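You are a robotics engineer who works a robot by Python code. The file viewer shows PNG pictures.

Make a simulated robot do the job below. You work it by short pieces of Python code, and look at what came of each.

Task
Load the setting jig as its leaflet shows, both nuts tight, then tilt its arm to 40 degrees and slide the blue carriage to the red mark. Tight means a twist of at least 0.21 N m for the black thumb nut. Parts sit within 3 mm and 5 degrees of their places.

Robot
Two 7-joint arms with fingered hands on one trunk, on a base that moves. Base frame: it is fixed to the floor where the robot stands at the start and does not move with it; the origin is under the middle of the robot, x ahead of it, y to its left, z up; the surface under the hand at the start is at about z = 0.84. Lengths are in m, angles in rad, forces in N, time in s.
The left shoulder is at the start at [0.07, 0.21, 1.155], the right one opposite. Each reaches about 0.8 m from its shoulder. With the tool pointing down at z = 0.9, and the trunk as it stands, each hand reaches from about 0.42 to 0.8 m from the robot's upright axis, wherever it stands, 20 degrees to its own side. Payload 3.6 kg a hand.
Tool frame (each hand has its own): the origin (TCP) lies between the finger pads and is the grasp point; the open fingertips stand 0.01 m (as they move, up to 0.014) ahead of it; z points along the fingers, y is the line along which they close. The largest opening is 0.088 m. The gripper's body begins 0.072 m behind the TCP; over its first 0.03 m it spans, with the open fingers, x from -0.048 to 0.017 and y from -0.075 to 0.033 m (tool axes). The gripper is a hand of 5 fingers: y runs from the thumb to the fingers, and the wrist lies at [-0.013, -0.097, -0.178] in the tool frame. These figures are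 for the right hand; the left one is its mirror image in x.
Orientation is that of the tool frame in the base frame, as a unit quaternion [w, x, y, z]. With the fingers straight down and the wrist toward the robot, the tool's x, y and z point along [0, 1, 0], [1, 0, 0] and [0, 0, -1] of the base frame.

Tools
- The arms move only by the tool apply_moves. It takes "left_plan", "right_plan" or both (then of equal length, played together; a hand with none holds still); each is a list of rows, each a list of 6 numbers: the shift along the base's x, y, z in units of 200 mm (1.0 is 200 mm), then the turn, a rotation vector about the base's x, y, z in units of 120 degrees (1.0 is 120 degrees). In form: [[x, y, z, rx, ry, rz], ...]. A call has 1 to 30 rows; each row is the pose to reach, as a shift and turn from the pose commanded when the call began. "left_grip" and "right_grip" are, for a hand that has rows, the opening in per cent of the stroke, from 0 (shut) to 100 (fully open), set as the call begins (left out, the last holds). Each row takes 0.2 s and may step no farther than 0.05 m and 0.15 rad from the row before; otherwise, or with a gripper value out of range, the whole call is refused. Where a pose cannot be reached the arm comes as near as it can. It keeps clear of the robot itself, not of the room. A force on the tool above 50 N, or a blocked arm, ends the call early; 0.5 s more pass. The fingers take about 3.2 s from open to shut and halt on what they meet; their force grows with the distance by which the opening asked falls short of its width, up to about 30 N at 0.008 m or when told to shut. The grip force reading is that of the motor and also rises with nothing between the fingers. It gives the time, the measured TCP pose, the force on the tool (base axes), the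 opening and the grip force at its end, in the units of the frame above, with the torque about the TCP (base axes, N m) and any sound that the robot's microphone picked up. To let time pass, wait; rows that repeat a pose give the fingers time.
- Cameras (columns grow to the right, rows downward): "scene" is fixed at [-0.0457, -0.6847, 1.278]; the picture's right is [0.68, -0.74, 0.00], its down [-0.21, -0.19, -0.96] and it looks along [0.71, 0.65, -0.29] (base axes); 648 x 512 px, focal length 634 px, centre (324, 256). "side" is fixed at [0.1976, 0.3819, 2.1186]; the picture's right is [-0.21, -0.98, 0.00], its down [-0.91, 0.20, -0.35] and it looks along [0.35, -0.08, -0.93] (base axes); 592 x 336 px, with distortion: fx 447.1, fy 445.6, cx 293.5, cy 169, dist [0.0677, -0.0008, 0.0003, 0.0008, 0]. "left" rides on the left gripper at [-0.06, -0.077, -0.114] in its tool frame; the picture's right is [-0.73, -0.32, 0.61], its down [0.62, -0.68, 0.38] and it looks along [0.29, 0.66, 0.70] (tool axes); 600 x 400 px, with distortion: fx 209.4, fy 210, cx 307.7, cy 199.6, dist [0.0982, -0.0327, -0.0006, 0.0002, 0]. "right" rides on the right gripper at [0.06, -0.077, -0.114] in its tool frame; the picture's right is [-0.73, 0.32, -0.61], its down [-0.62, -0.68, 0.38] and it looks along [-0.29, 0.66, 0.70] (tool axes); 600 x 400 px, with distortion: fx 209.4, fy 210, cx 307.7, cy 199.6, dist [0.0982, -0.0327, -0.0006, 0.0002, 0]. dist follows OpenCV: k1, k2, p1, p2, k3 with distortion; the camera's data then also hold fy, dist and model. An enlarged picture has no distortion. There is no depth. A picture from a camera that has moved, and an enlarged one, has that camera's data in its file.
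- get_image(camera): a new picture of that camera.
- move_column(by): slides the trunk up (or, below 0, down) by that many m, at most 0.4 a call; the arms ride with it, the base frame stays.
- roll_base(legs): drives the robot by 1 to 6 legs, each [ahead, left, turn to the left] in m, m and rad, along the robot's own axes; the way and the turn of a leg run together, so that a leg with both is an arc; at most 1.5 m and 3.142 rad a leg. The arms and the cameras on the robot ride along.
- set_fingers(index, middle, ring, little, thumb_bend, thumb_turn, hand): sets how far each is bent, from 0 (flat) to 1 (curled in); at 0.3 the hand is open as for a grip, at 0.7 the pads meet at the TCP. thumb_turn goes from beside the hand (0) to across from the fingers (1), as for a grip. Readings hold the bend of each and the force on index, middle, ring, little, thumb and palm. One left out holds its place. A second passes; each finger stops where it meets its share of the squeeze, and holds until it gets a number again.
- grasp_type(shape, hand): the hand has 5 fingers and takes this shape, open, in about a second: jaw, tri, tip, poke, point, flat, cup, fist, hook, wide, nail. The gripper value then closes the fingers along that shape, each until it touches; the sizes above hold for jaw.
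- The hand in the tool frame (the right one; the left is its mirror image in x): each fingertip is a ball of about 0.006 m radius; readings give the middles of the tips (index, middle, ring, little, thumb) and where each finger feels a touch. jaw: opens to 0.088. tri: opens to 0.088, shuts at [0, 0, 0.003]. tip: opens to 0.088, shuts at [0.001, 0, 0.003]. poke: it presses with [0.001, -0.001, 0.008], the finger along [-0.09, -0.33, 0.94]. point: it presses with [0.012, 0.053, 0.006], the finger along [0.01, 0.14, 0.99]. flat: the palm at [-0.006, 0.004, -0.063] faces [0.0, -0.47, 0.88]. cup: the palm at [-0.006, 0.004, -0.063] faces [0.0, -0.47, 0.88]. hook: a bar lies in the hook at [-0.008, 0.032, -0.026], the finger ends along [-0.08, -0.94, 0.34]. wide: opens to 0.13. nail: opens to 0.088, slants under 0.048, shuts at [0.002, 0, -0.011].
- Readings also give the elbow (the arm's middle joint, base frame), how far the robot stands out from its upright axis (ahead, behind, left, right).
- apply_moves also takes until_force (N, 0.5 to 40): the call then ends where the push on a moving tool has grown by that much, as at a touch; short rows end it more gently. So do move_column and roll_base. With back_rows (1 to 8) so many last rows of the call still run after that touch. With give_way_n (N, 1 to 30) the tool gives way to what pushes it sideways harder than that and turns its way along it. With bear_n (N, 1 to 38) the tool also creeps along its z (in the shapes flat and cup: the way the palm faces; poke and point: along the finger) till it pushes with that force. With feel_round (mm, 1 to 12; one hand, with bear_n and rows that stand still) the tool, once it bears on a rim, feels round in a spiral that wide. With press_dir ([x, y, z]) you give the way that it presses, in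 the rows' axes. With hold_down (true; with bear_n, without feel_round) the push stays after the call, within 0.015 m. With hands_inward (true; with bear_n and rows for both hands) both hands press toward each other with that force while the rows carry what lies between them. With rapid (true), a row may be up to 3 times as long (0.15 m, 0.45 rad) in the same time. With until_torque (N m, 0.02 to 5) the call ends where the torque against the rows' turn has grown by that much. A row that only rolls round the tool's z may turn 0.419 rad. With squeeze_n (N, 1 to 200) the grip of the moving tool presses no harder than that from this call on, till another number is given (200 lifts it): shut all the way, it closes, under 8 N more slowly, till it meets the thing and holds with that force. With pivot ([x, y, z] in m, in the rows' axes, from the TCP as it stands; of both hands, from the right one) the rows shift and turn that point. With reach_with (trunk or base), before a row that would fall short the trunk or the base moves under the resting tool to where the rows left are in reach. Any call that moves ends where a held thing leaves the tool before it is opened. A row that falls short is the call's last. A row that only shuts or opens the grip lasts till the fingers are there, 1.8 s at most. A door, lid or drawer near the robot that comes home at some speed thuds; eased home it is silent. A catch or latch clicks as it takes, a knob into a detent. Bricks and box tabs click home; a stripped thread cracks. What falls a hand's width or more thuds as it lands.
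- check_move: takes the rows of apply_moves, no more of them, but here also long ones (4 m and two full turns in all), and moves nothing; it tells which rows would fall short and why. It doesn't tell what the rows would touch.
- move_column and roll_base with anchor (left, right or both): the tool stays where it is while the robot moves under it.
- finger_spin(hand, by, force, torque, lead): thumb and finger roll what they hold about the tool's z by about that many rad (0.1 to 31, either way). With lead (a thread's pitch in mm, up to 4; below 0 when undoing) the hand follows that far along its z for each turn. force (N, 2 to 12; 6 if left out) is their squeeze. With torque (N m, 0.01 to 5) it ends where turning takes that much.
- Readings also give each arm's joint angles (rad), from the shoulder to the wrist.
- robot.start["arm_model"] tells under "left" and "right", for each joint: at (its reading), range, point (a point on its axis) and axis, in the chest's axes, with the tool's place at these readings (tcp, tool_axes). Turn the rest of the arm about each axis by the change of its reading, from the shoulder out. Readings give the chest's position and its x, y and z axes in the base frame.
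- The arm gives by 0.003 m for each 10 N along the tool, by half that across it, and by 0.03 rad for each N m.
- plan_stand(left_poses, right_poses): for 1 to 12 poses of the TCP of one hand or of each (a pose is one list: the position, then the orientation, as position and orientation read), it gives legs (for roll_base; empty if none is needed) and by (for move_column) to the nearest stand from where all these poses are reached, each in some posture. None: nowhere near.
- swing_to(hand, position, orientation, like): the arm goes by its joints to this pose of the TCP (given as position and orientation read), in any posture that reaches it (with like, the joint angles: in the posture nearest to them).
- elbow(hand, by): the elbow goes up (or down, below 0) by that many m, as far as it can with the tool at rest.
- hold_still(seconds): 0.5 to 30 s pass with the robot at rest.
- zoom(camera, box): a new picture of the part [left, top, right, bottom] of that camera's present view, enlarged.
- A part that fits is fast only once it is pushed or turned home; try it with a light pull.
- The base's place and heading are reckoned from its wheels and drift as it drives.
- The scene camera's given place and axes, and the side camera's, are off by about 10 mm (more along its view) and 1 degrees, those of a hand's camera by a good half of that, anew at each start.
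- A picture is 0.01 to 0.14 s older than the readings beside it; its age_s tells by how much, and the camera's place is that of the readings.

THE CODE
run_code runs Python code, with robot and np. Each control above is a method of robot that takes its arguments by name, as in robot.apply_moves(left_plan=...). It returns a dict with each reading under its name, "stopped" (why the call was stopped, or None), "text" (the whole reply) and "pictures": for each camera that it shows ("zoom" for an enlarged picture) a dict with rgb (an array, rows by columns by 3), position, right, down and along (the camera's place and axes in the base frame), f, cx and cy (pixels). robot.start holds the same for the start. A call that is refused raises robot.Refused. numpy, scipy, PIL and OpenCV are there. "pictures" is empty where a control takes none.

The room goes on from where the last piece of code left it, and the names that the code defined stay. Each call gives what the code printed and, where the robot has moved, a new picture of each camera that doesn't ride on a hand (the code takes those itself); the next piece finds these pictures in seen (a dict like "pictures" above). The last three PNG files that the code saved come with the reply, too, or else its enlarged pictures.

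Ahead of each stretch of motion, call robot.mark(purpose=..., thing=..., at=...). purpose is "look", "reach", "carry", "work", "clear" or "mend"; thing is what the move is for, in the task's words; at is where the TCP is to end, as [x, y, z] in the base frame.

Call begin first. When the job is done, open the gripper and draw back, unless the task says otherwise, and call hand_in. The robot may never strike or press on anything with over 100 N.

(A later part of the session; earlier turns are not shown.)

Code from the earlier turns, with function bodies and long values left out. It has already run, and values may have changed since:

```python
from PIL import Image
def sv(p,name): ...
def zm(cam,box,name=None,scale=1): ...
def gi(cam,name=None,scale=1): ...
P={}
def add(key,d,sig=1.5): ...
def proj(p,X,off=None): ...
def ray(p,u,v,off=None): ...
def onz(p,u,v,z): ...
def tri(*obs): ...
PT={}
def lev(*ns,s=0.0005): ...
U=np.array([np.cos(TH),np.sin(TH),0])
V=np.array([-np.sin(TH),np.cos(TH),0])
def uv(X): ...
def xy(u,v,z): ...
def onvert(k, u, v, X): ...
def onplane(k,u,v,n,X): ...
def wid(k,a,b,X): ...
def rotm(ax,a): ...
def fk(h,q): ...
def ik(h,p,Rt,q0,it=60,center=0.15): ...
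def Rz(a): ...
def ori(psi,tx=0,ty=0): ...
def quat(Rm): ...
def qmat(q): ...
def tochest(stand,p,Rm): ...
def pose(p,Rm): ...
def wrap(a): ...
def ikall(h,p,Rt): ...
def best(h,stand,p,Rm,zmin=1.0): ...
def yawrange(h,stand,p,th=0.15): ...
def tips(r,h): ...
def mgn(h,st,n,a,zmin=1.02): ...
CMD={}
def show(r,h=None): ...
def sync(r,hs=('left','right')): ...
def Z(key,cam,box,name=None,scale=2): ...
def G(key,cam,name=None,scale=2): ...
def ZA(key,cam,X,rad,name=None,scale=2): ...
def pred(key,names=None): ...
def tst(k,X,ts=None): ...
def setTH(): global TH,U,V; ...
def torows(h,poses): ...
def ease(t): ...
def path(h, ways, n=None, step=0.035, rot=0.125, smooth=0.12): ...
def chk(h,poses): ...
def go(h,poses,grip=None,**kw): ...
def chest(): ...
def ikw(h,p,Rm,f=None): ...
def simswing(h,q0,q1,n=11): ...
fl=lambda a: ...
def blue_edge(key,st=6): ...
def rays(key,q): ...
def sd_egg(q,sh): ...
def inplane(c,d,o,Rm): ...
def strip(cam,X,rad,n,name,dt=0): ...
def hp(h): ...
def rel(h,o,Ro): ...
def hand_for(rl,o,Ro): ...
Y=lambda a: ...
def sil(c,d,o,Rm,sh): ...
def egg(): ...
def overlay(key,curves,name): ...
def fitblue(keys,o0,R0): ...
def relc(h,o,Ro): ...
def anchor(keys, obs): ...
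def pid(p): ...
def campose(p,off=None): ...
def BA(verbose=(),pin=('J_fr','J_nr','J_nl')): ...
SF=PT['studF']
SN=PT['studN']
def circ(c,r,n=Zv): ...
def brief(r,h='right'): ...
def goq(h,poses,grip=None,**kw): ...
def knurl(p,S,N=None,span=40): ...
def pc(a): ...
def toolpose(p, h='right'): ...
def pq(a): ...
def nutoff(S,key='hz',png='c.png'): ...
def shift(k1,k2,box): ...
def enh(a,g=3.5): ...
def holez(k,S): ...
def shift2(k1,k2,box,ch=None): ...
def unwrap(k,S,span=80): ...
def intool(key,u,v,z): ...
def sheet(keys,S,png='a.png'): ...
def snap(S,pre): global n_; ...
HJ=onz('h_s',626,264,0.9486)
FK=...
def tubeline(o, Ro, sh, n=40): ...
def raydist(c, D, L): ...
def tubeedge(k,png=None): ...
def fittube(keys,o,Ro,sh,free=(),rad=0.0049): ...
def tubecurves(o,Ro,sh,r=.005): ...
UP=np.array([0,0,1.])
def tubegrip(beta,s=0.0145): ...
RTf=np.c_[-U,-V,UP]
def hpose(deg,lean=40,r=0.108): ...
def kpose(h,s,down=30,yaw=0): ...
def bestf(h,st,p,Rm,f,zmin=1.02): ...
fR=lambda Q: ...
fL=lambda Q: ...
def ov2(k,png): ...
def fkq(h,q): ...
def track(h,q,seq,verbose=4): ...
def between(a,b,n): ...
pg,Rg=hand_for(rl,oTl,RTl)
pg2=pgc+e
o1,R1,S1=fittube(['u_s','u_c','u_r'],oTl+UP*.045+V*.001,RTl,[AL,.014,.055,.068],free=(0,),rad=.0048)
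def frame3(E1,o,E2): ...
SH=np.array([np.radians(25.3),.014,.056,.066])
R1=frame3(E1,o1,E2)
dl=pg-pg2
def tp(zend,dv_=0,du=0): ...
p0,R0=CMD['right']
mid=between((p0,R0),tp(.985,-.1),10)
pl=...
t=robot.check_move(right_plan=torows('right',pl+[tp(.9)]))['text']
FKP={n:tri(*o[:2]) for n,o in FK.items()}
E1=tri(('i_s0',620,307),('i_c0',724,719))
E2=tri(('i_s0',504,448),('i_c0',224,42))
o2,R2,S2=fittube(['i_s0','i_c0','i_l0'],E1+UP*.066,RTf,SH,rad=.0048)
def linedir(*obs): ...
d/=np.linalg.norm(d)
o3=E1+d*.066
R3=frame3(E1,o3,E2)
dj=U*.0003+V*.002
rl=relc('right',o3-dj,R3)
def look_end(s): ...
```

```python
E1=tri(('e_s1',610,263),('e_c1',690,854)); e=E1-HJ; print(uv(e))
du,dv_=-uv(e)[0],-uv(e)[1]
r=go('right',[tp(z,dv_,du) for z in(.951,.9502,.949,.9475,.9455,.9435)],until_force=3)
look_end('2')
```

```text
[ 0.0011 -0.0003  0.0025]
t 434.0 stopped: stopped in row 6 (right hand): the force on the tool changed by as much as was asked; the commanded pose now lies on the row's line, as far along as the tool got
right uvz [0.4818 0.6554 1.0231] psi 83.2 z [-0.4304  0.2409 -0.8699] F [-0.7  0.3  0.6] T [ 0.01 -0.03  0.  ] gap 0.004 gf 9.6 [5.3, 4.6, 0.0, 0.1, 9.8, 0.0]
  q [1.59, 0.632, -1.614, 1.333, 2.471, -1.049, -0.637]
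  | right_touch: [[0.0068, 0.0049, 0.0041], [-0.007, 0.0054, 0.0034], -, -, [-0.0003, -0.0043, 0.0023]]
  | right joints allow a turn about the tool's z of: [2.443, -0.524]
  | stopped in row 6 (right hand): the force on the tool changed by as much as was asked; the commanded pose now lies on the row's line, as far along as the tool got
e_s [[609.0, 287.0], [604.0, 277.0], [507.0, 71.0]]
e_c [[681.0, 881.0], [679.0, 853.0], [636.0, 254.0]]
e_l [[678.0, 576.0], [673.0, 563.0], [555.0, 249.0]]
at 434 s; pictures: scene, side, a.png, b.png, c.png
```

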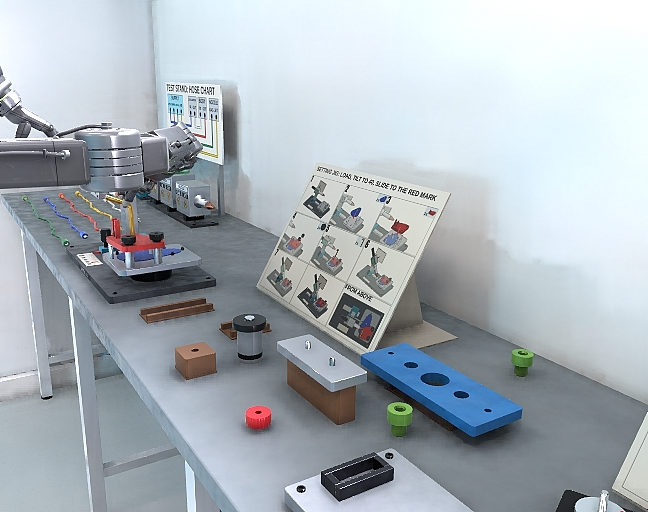

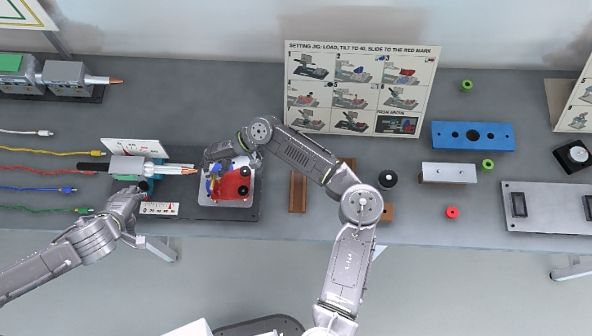

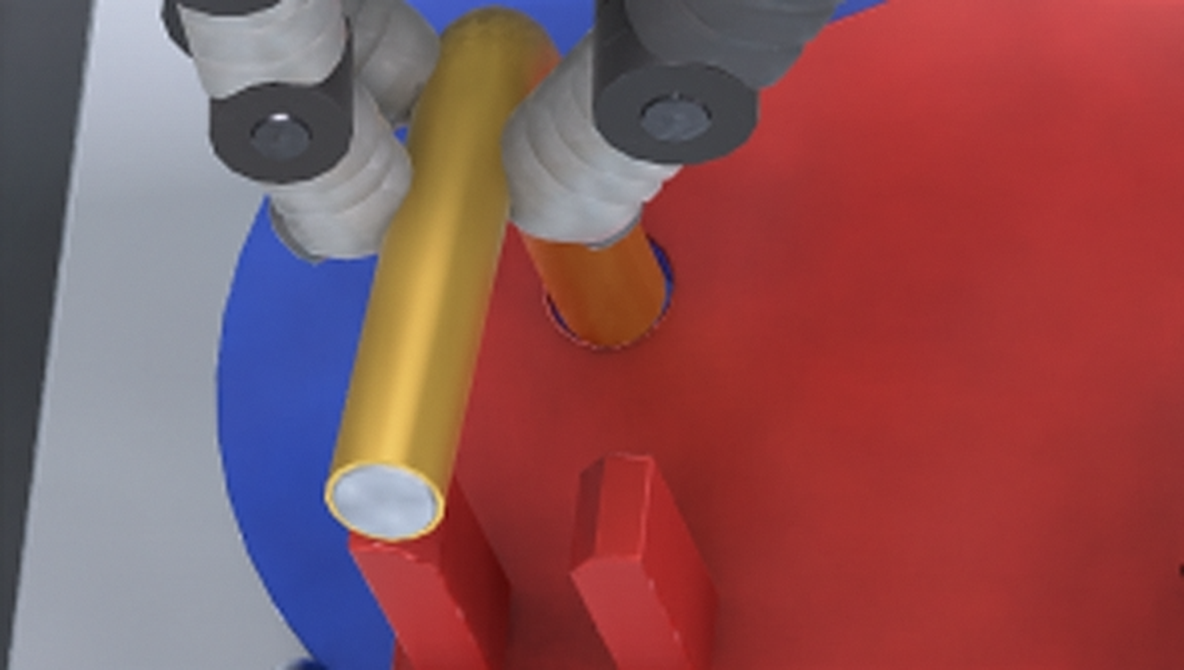

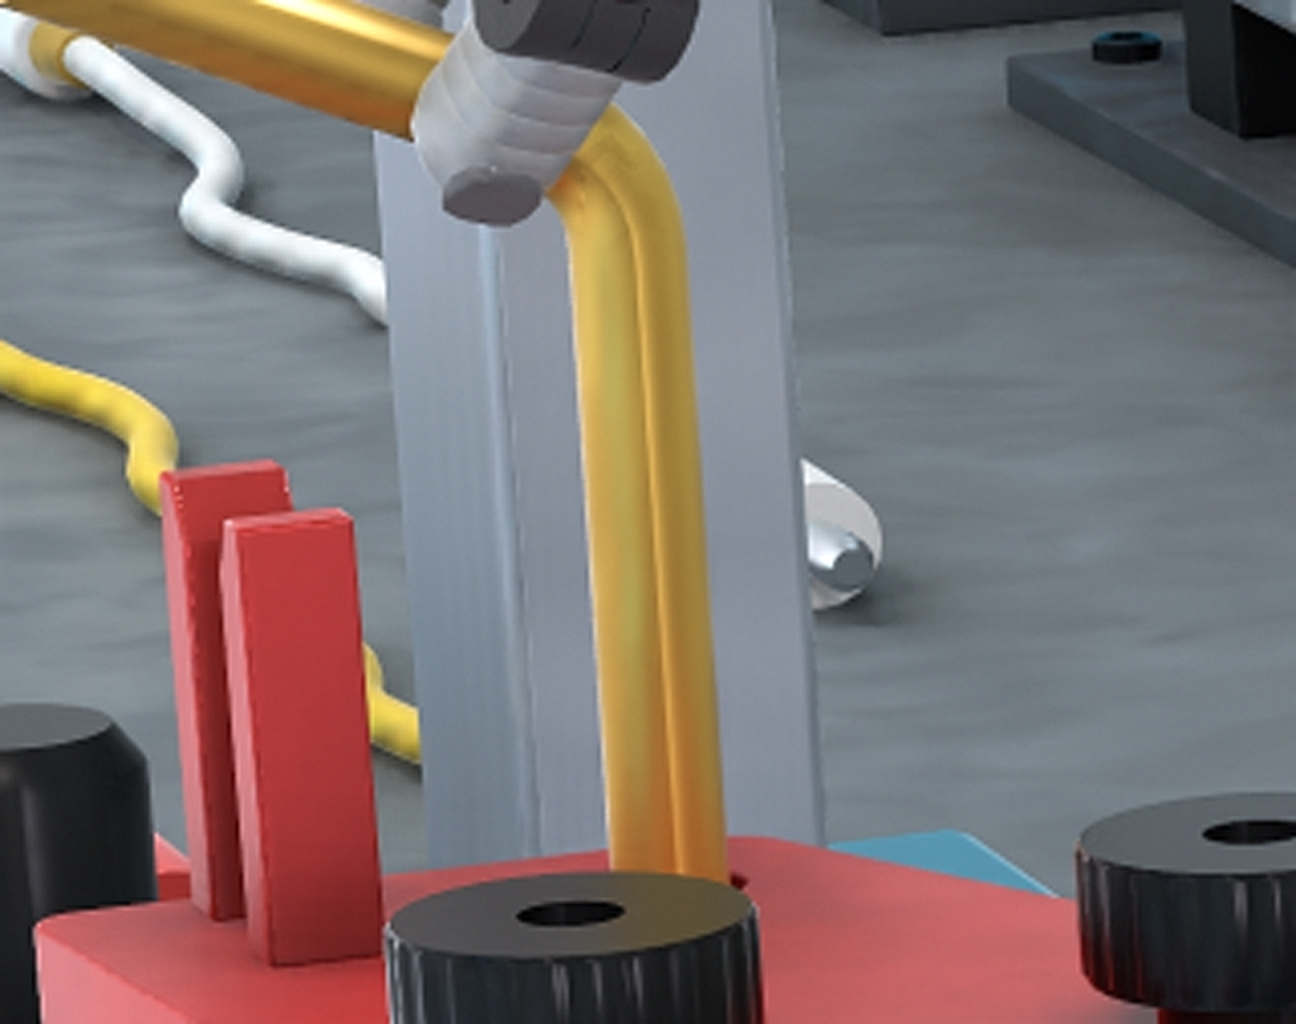

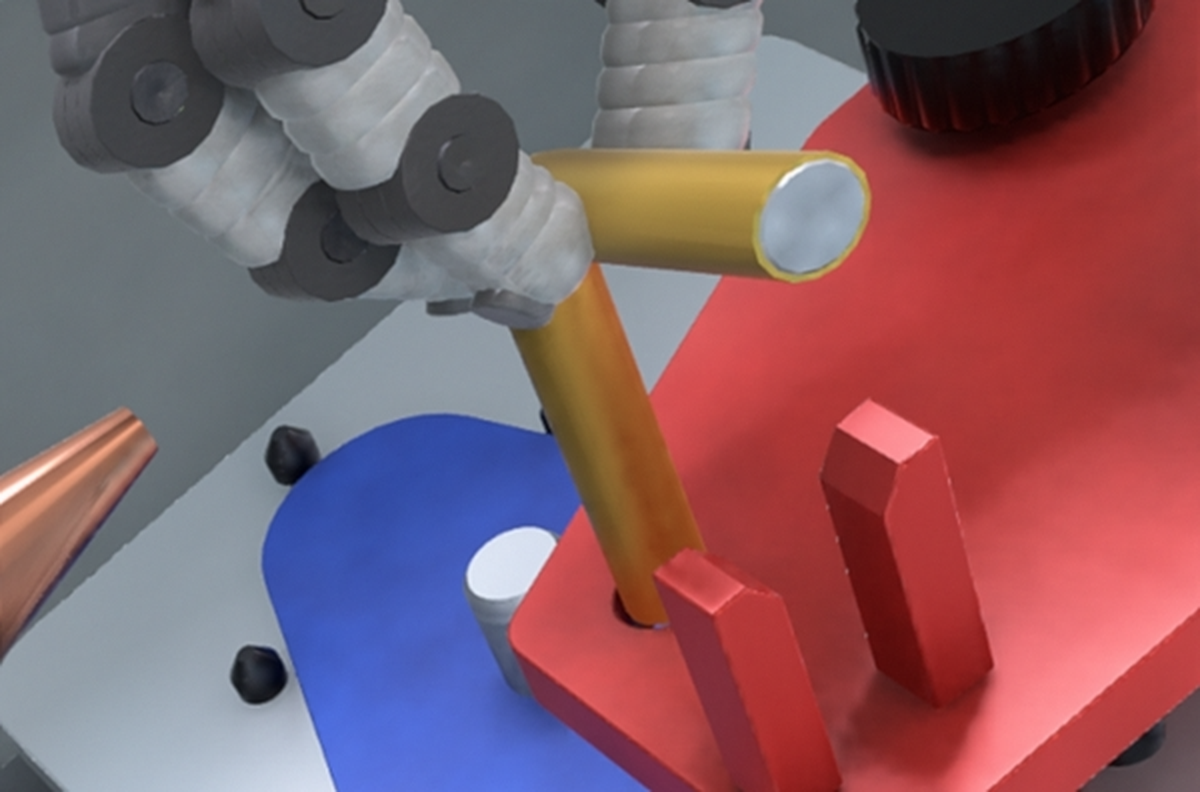

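```python
p0,R0=CMD['right']; p1=p0+U*.0009+V*.0001
r=go('right',[(p1+UP*d,R0) for d in(.0006,.0004,-.0005,-.0017,-.0032,-.005)],until_force=3)
look_end('3')
```

```text
t 435.7 stopped: None
right uvz [0.4814 0.6551 1.0173] psi 83.2 z [-0.4304  0.2409 -0.8699] F [ 0.4  0.  -1.2] T [ 0.01  0.   -0.03] gap 0.0041 gf 9.9 [4.9, 4.6, 0.0, 0.0, 9.5, 0.0]
  q [1.576, 0.63, -1.611, 1.328, 2.468, -1.047, -0.646]
  | right_touch: [[0.0068, 0.0046, 0.0035], [-0.0079, 0.0055, 0.0034], -, -, [-0.0016, -0.0056, 0.0033]]
  | right joints allow a turn about the tool's z of: [2.443, -0.524]
  err mm [-1.3 -0.4 -0.8]
e_s [[609.0, 287.0], [604.0, 277.0], [507.0, 71.0]]
e_c [[681.0, 881.0], [679.0, 853.0], [636.0, 254.0]]
e_l [[679.0, 575.0], [674.0, 562.0], [554.0, 244.0]]
at 436 s; pictures: scene, side, a.png, b.png, c.png
```

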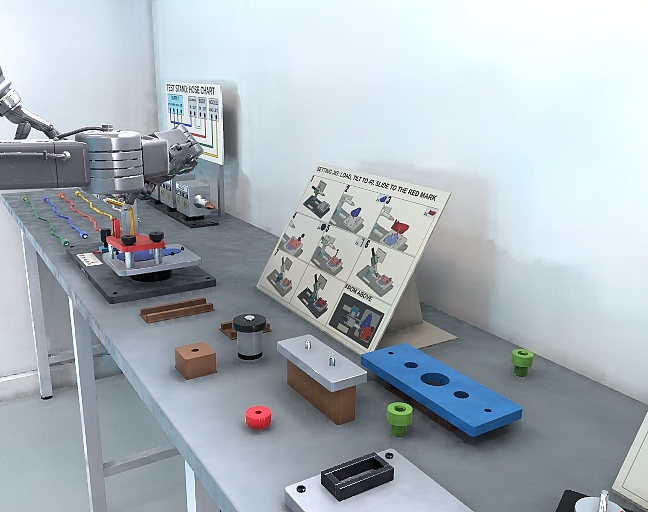

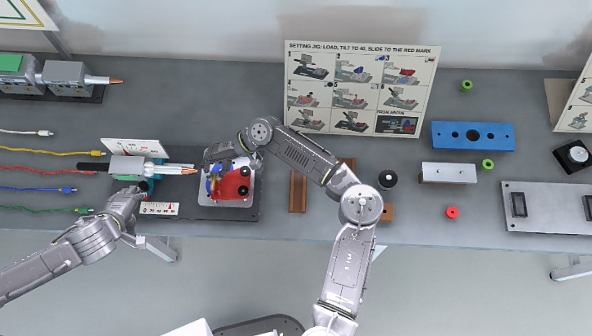

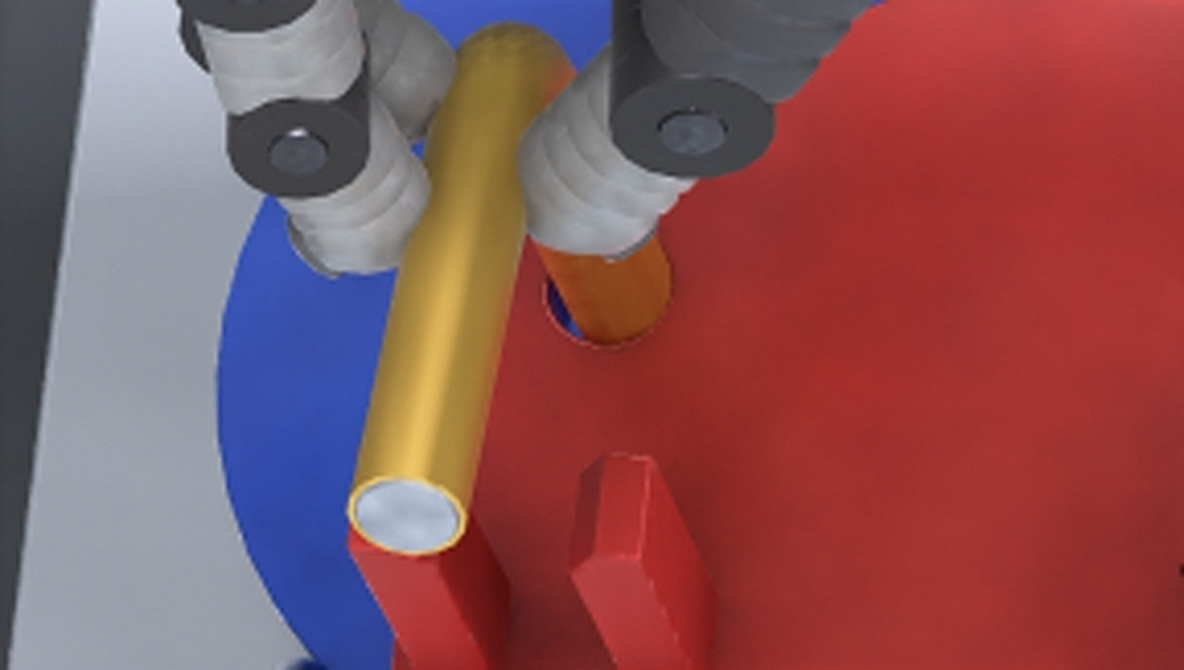

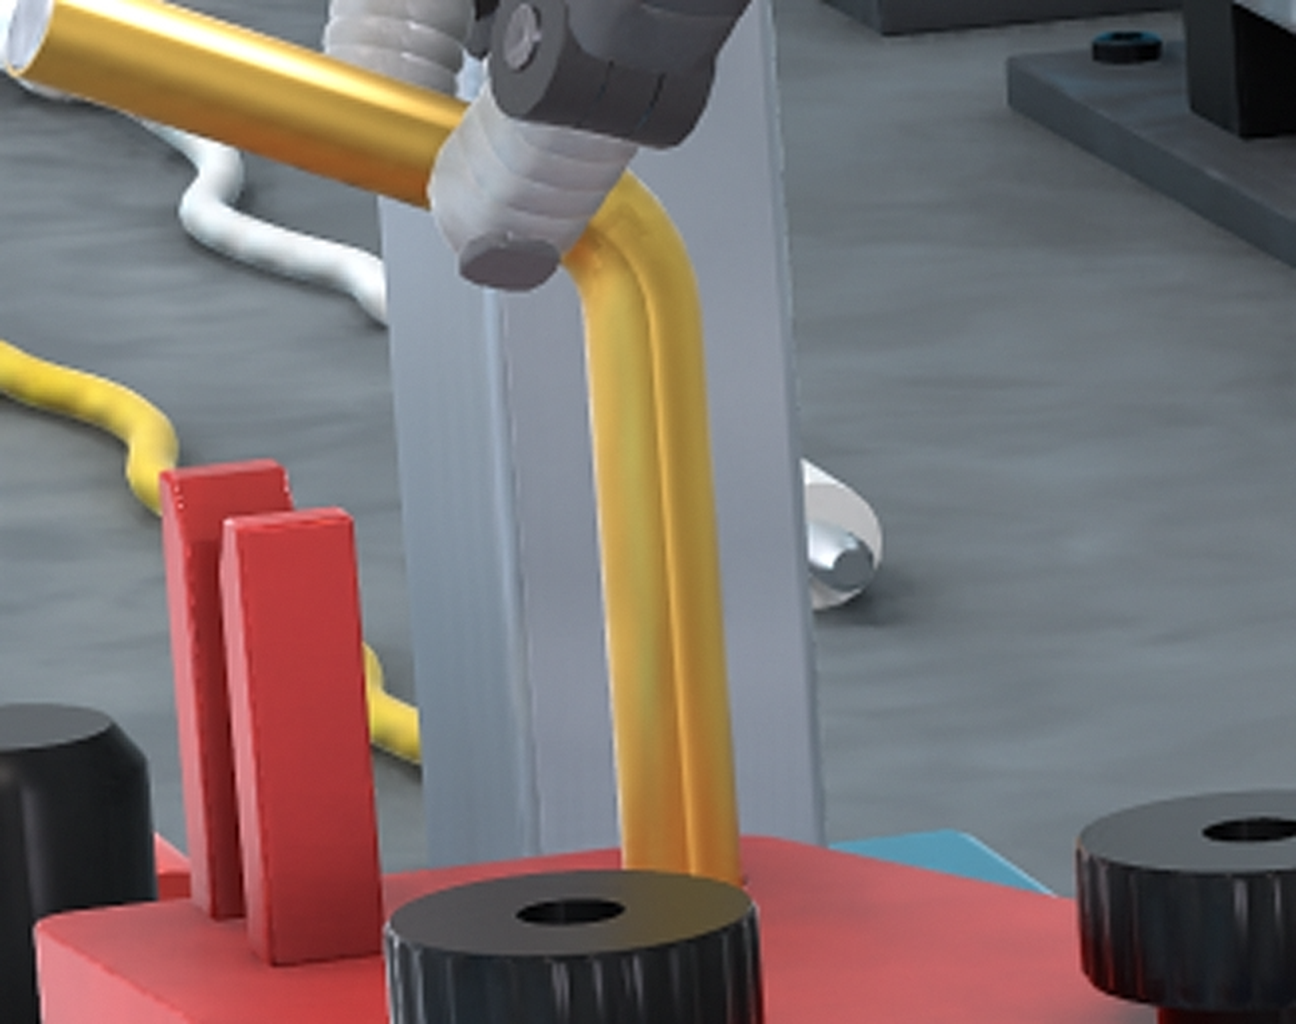

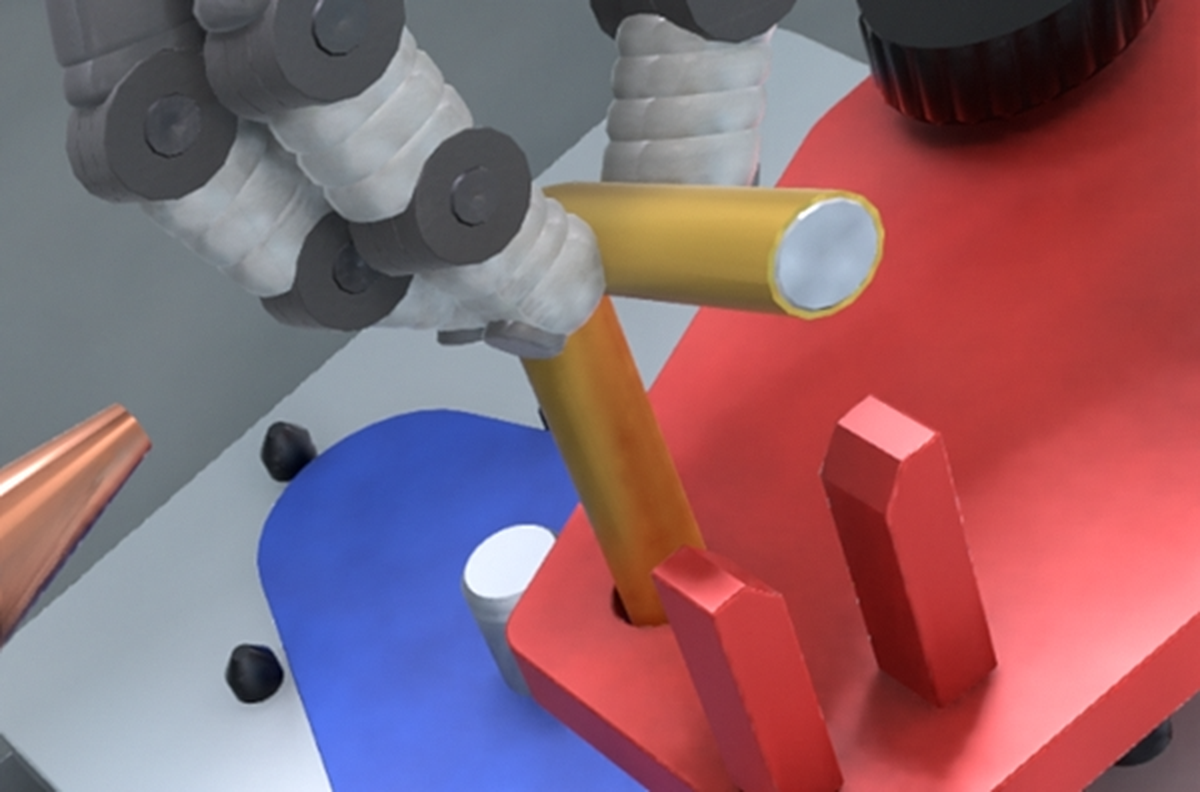

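```python
E2=tri(('e_s3',407,515),('e_c3',28,22)); print('arm end',uv(E2),'leg end z',E2[2]-.056*np.sin(SH[0])-.066)
D=E2[2]-.056*np.sin(SH[0])-.066-0.9025
p0,R0=CMD['right']; p1=p0+U*.0004+V*.0004
ds=[.002,.005]+list(np.linspace(.009,D-.004,7))+list(D+np.array([-.002,-.0007,.0004,.0014,.0024,.0034]))
r=go('right',[(p1-UP*d,R0) for d in ds],until_force=3); print('went',p0[2]-r['right_position'][2],D)
X=HJ+UP*.02
ZA('e_s4','side',X-U*.015,.04,'a.png'); ZA('e_c4','scene',HJ,.065,'b.png'); ZA('e_l4','left',X,.05,'c.png');
print(proj('e_c4',np.r_[HJ[:2],.9025]))
```

```text
arm end [0.4436 0.6538 1.0304] leg end z 0.9404773465785441
t 439.1 stopped: None
right uvz [0.4833 0.6565 0.9769] psi 83.2 z [-0.4304  0.2409 -0.8699] F [-0.8  0.7  0.5] T [0.01 0.   0.03] gap 0.0041 gf 9.9 [5.1, 4.7, 0.0, 0.0, 9.7, 0.1]
  q [1.492, 0.621, -1.602, 1.309, 2.44, -1.018, -0.702]
  | right_touch: [[0.0072, 0.0047, 0.0041], [-0.0076, 0.0047, 0.0029], -, -, [-0.0008, -0.0051, 0.0026]]
  | right joints allow a turn about the tool's z of: [2.443, -0.524]
  err mm [0.2 0.5 0.2]
went 0.041200000000000014 0.037977346578544124
[670.5008 865.7192]
at 439 s; pictures: scene, side, a.png, b.png, c.png
```

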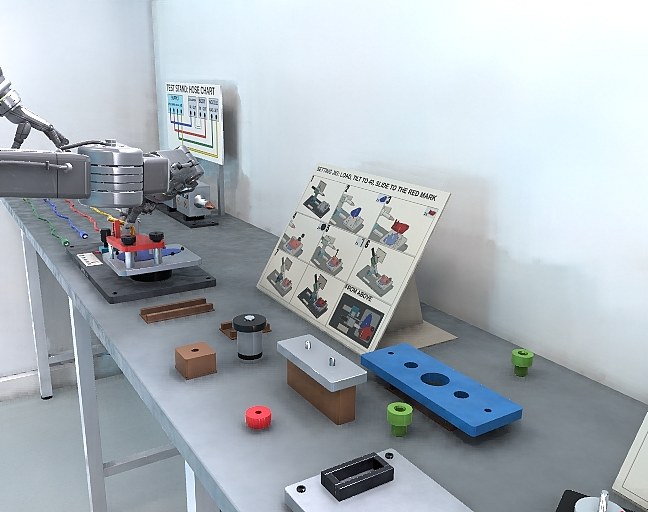

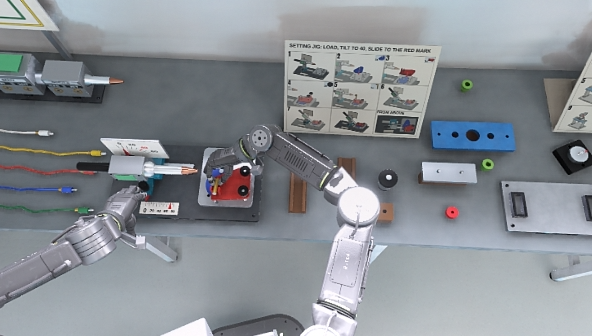

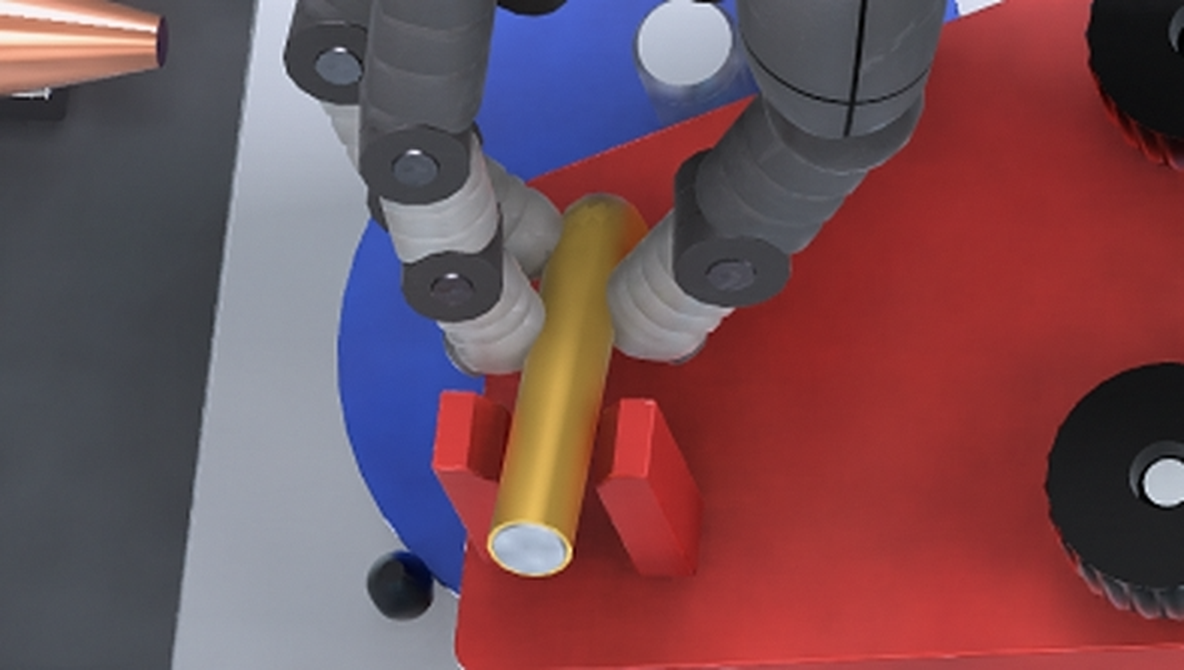

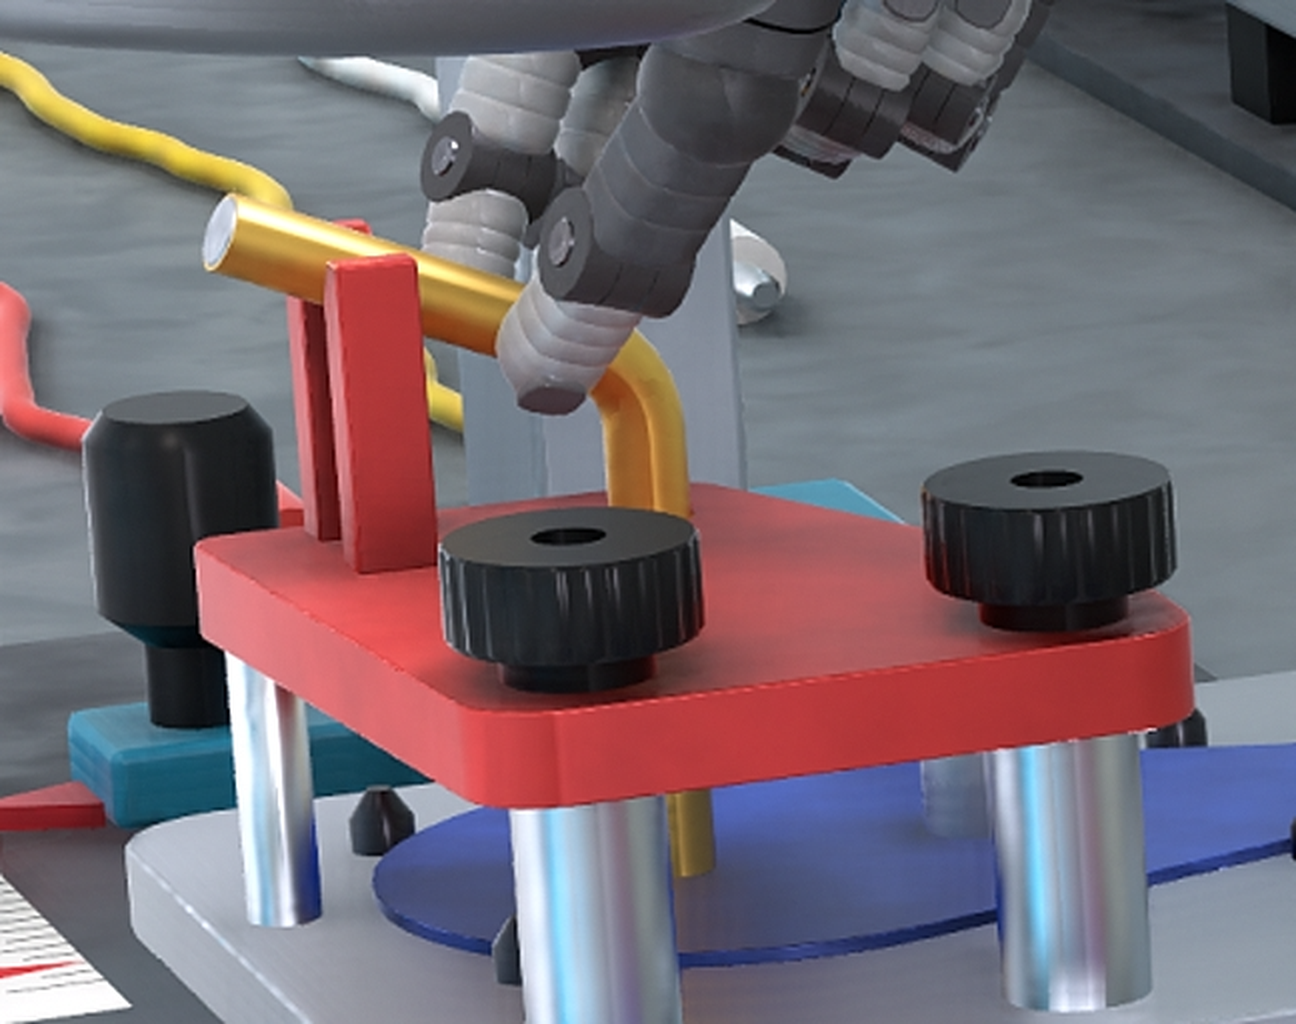

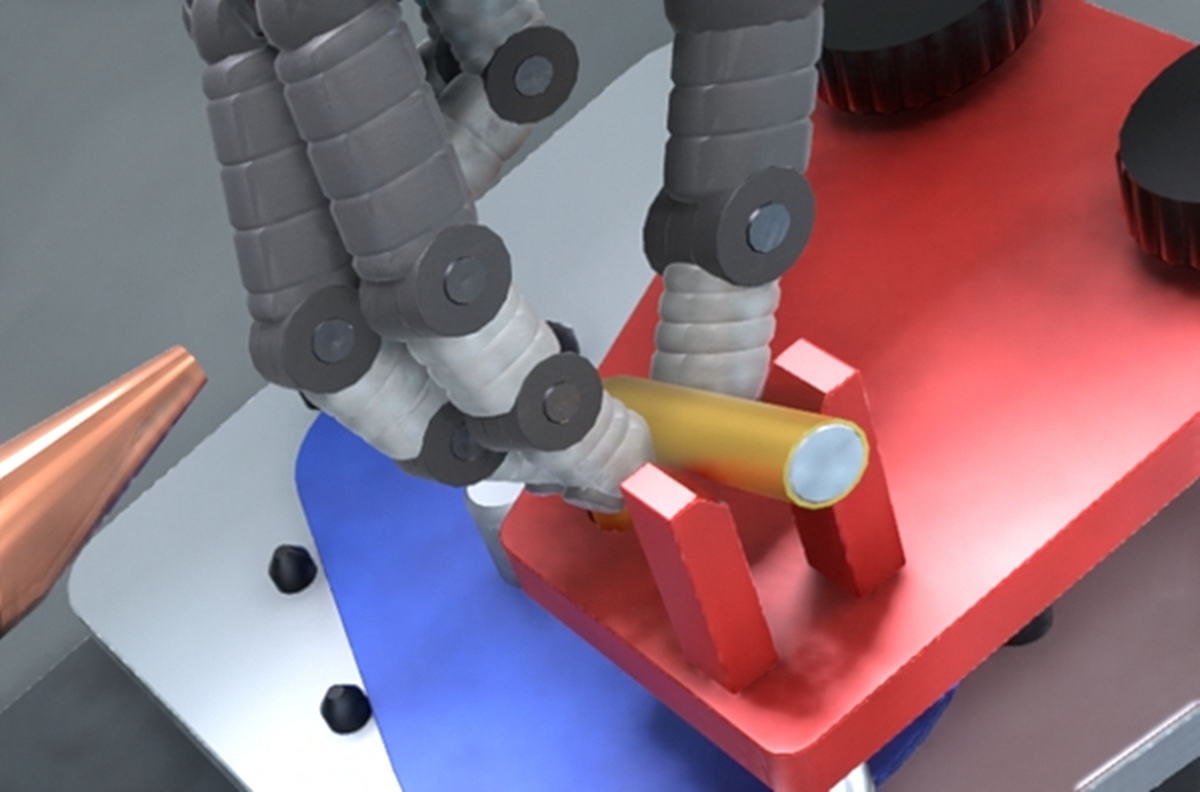

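```python
p0,R0=CMD['right']
r=go('right',[(p0-UP*d,R0) for d in(.0005,.001,.0015,.002)],until_force=2.5)
ZA('e_c5','scene',HJ,.065,'a.png')
p0,R0=CMD['right']
robot.mark(purpose='clear',thing='brass tube',at=fl(xy(.42,.52,1.1)))
r=goq('right',[(p0,R0)],grip=20); print(r['right_fingertips'])
ZA('e_c6','scene',HJ,.065,'b.png'); ZA('e_s6','side',X-U*.015,.04,'c.png');
```

```text
t 440.5 stopped: stopped in row 4 (right hand): the force on the tool changed by as much as was asked; the commanded pose now lies on the row's line, as far along as the tool got
right uvz [0.483  0.6564 0.9767] psi 83.2 z [-0.4304  0.2409 -0.8699] F [-0.7  0.4  0.8] T [ 0.01  0.   -0.01] gap 0.0041 gf 10.2 [5.1, 4.8, 0.1, 0.1, 9.8, 0.0]
  q [1.491, 0.621, -1.6, 1.309, 2.438, -1.018, -0.7]
  | right_touch: [[0.0074, 0.0048, 0.0044], [-0.0076, 0.0053, 0.0035], -, -, [-0.0001, -0.005, 0.0026]]
  | right joints allow a turn about the tool's z of: [2.443, -0.524]
  | stopped in row 4 (right hand): the force on the tool changed by as much as was asked; the commanded pose now lies on the row's line, as far along as the tool got
t 441.9 psi 83.2 F [-0.4 -0.  -0.1] T [-0.02, -0.01, 0.01] [0.0, 0.0, 0.0, 0.0, 0.0, 0.0] []  []
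[[0.0067, 0.0151, 0.0038], [-0.0085, 0.0148, 0.0029], [-0.021, -0.0055, -0.0481], [-0.0309, -0.0077, -0.0535], [0.0008, -0.016, 0.003]]
at 442 s; pictures: scene, side, a.png, b.png, c.png
```

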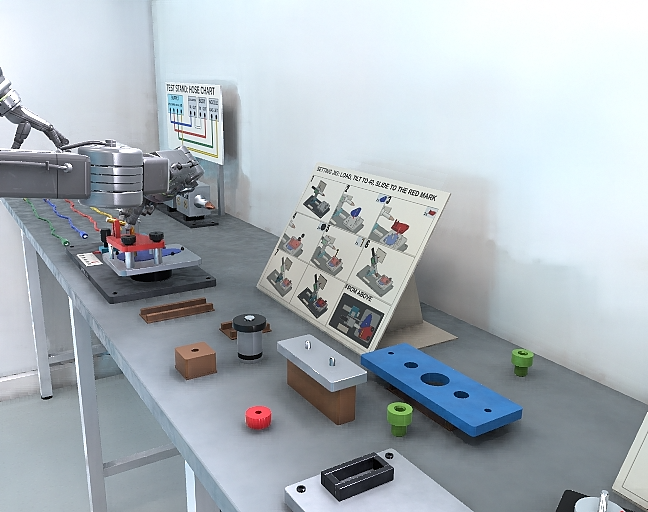

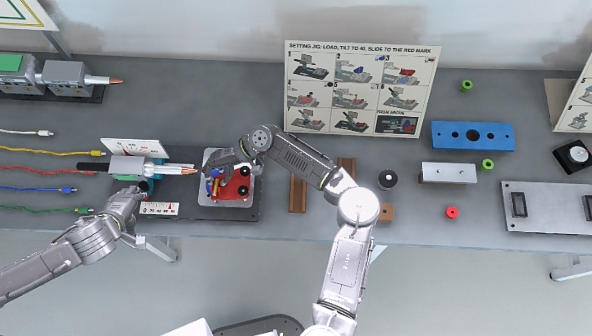

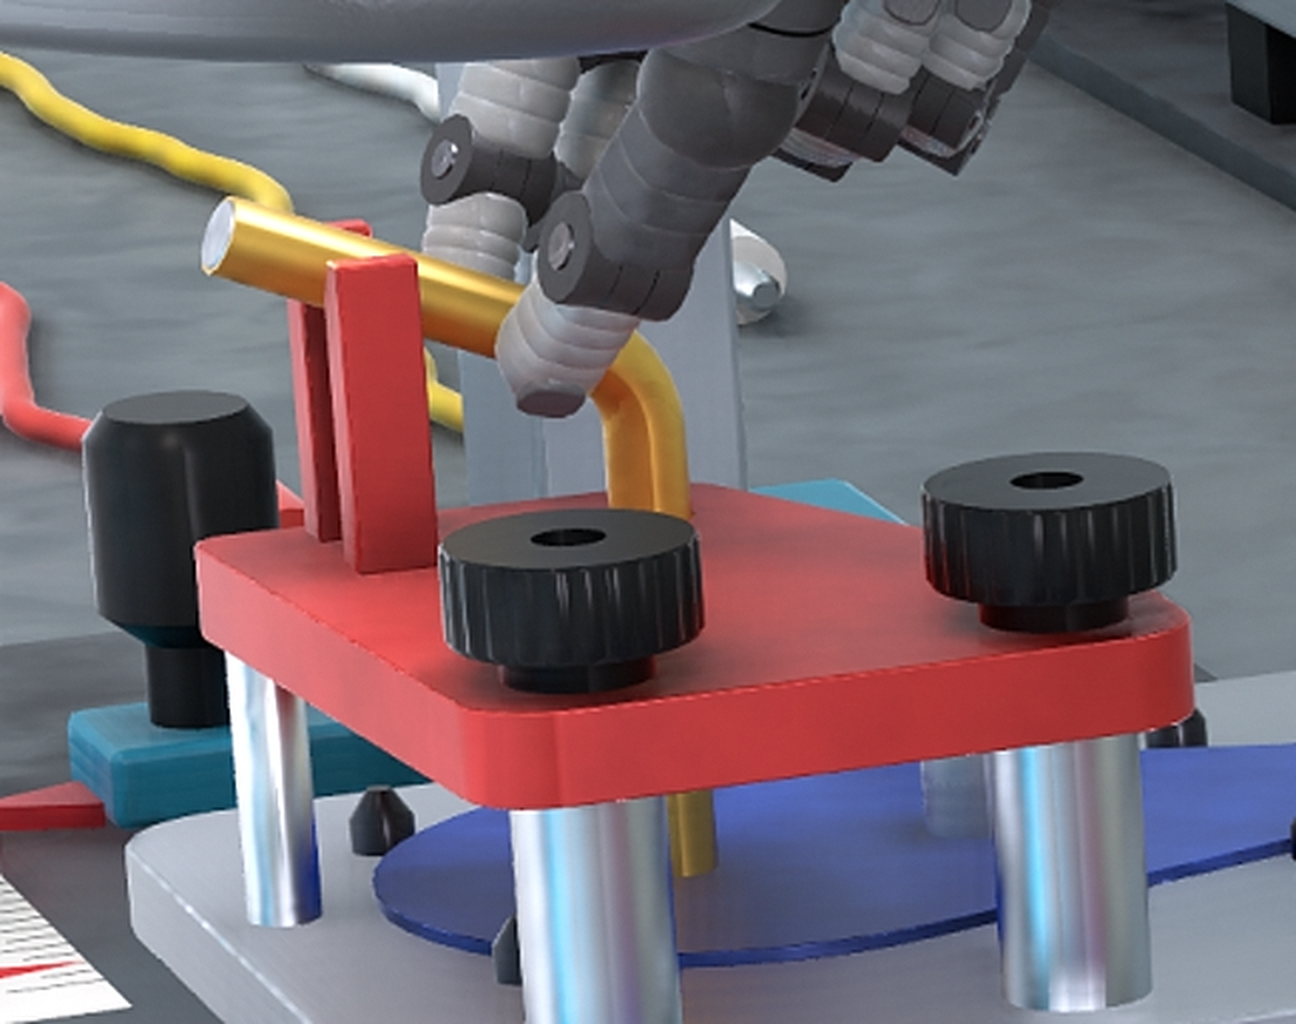

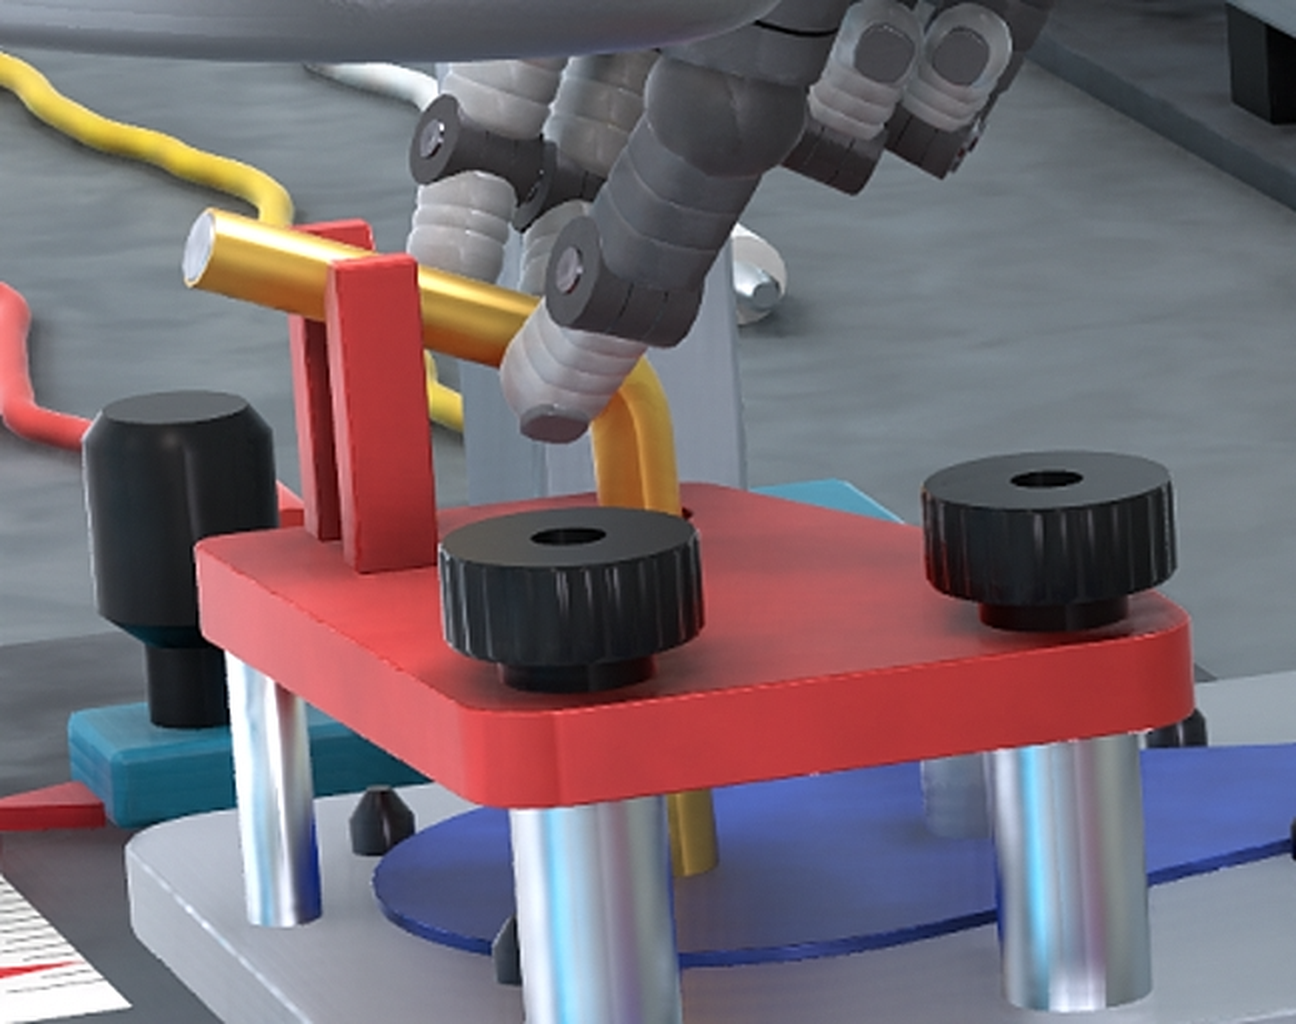

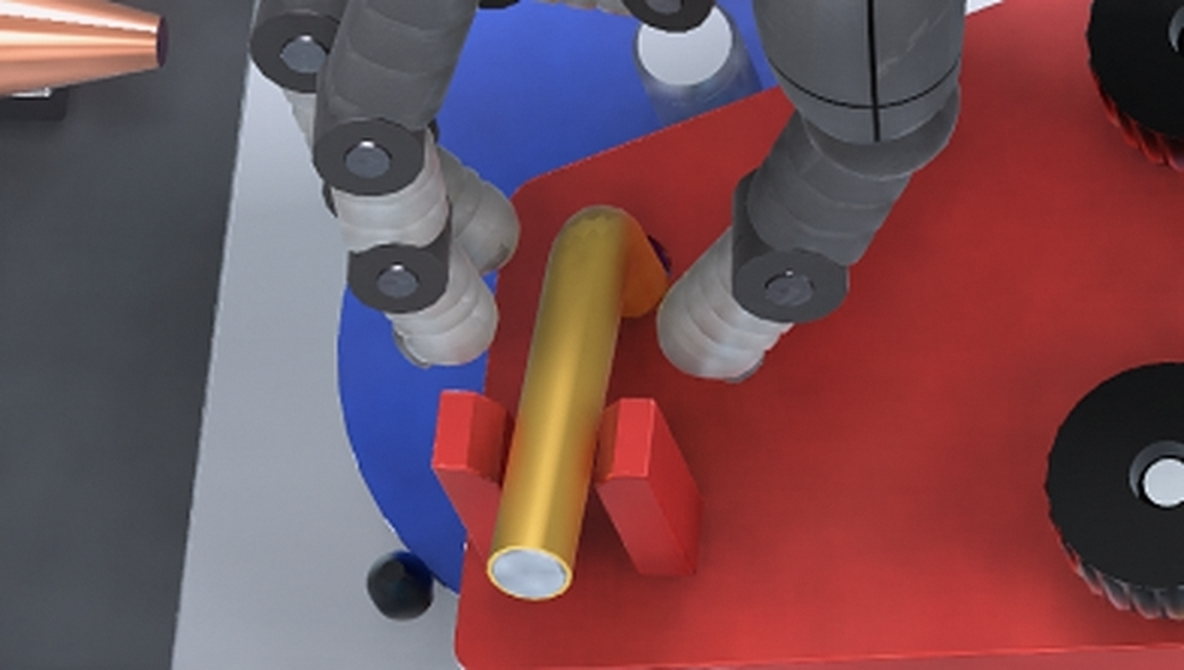

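```python
Z('lf1','scene',[255,225,425,359],'a.png'); Z('lf2','side',[360,55,450,106],'b.png'); Z('lf3','side',[282,85,382,142],'c.png');
```

```text
at 442 s; pictures: a.png, b.png, c.png
```

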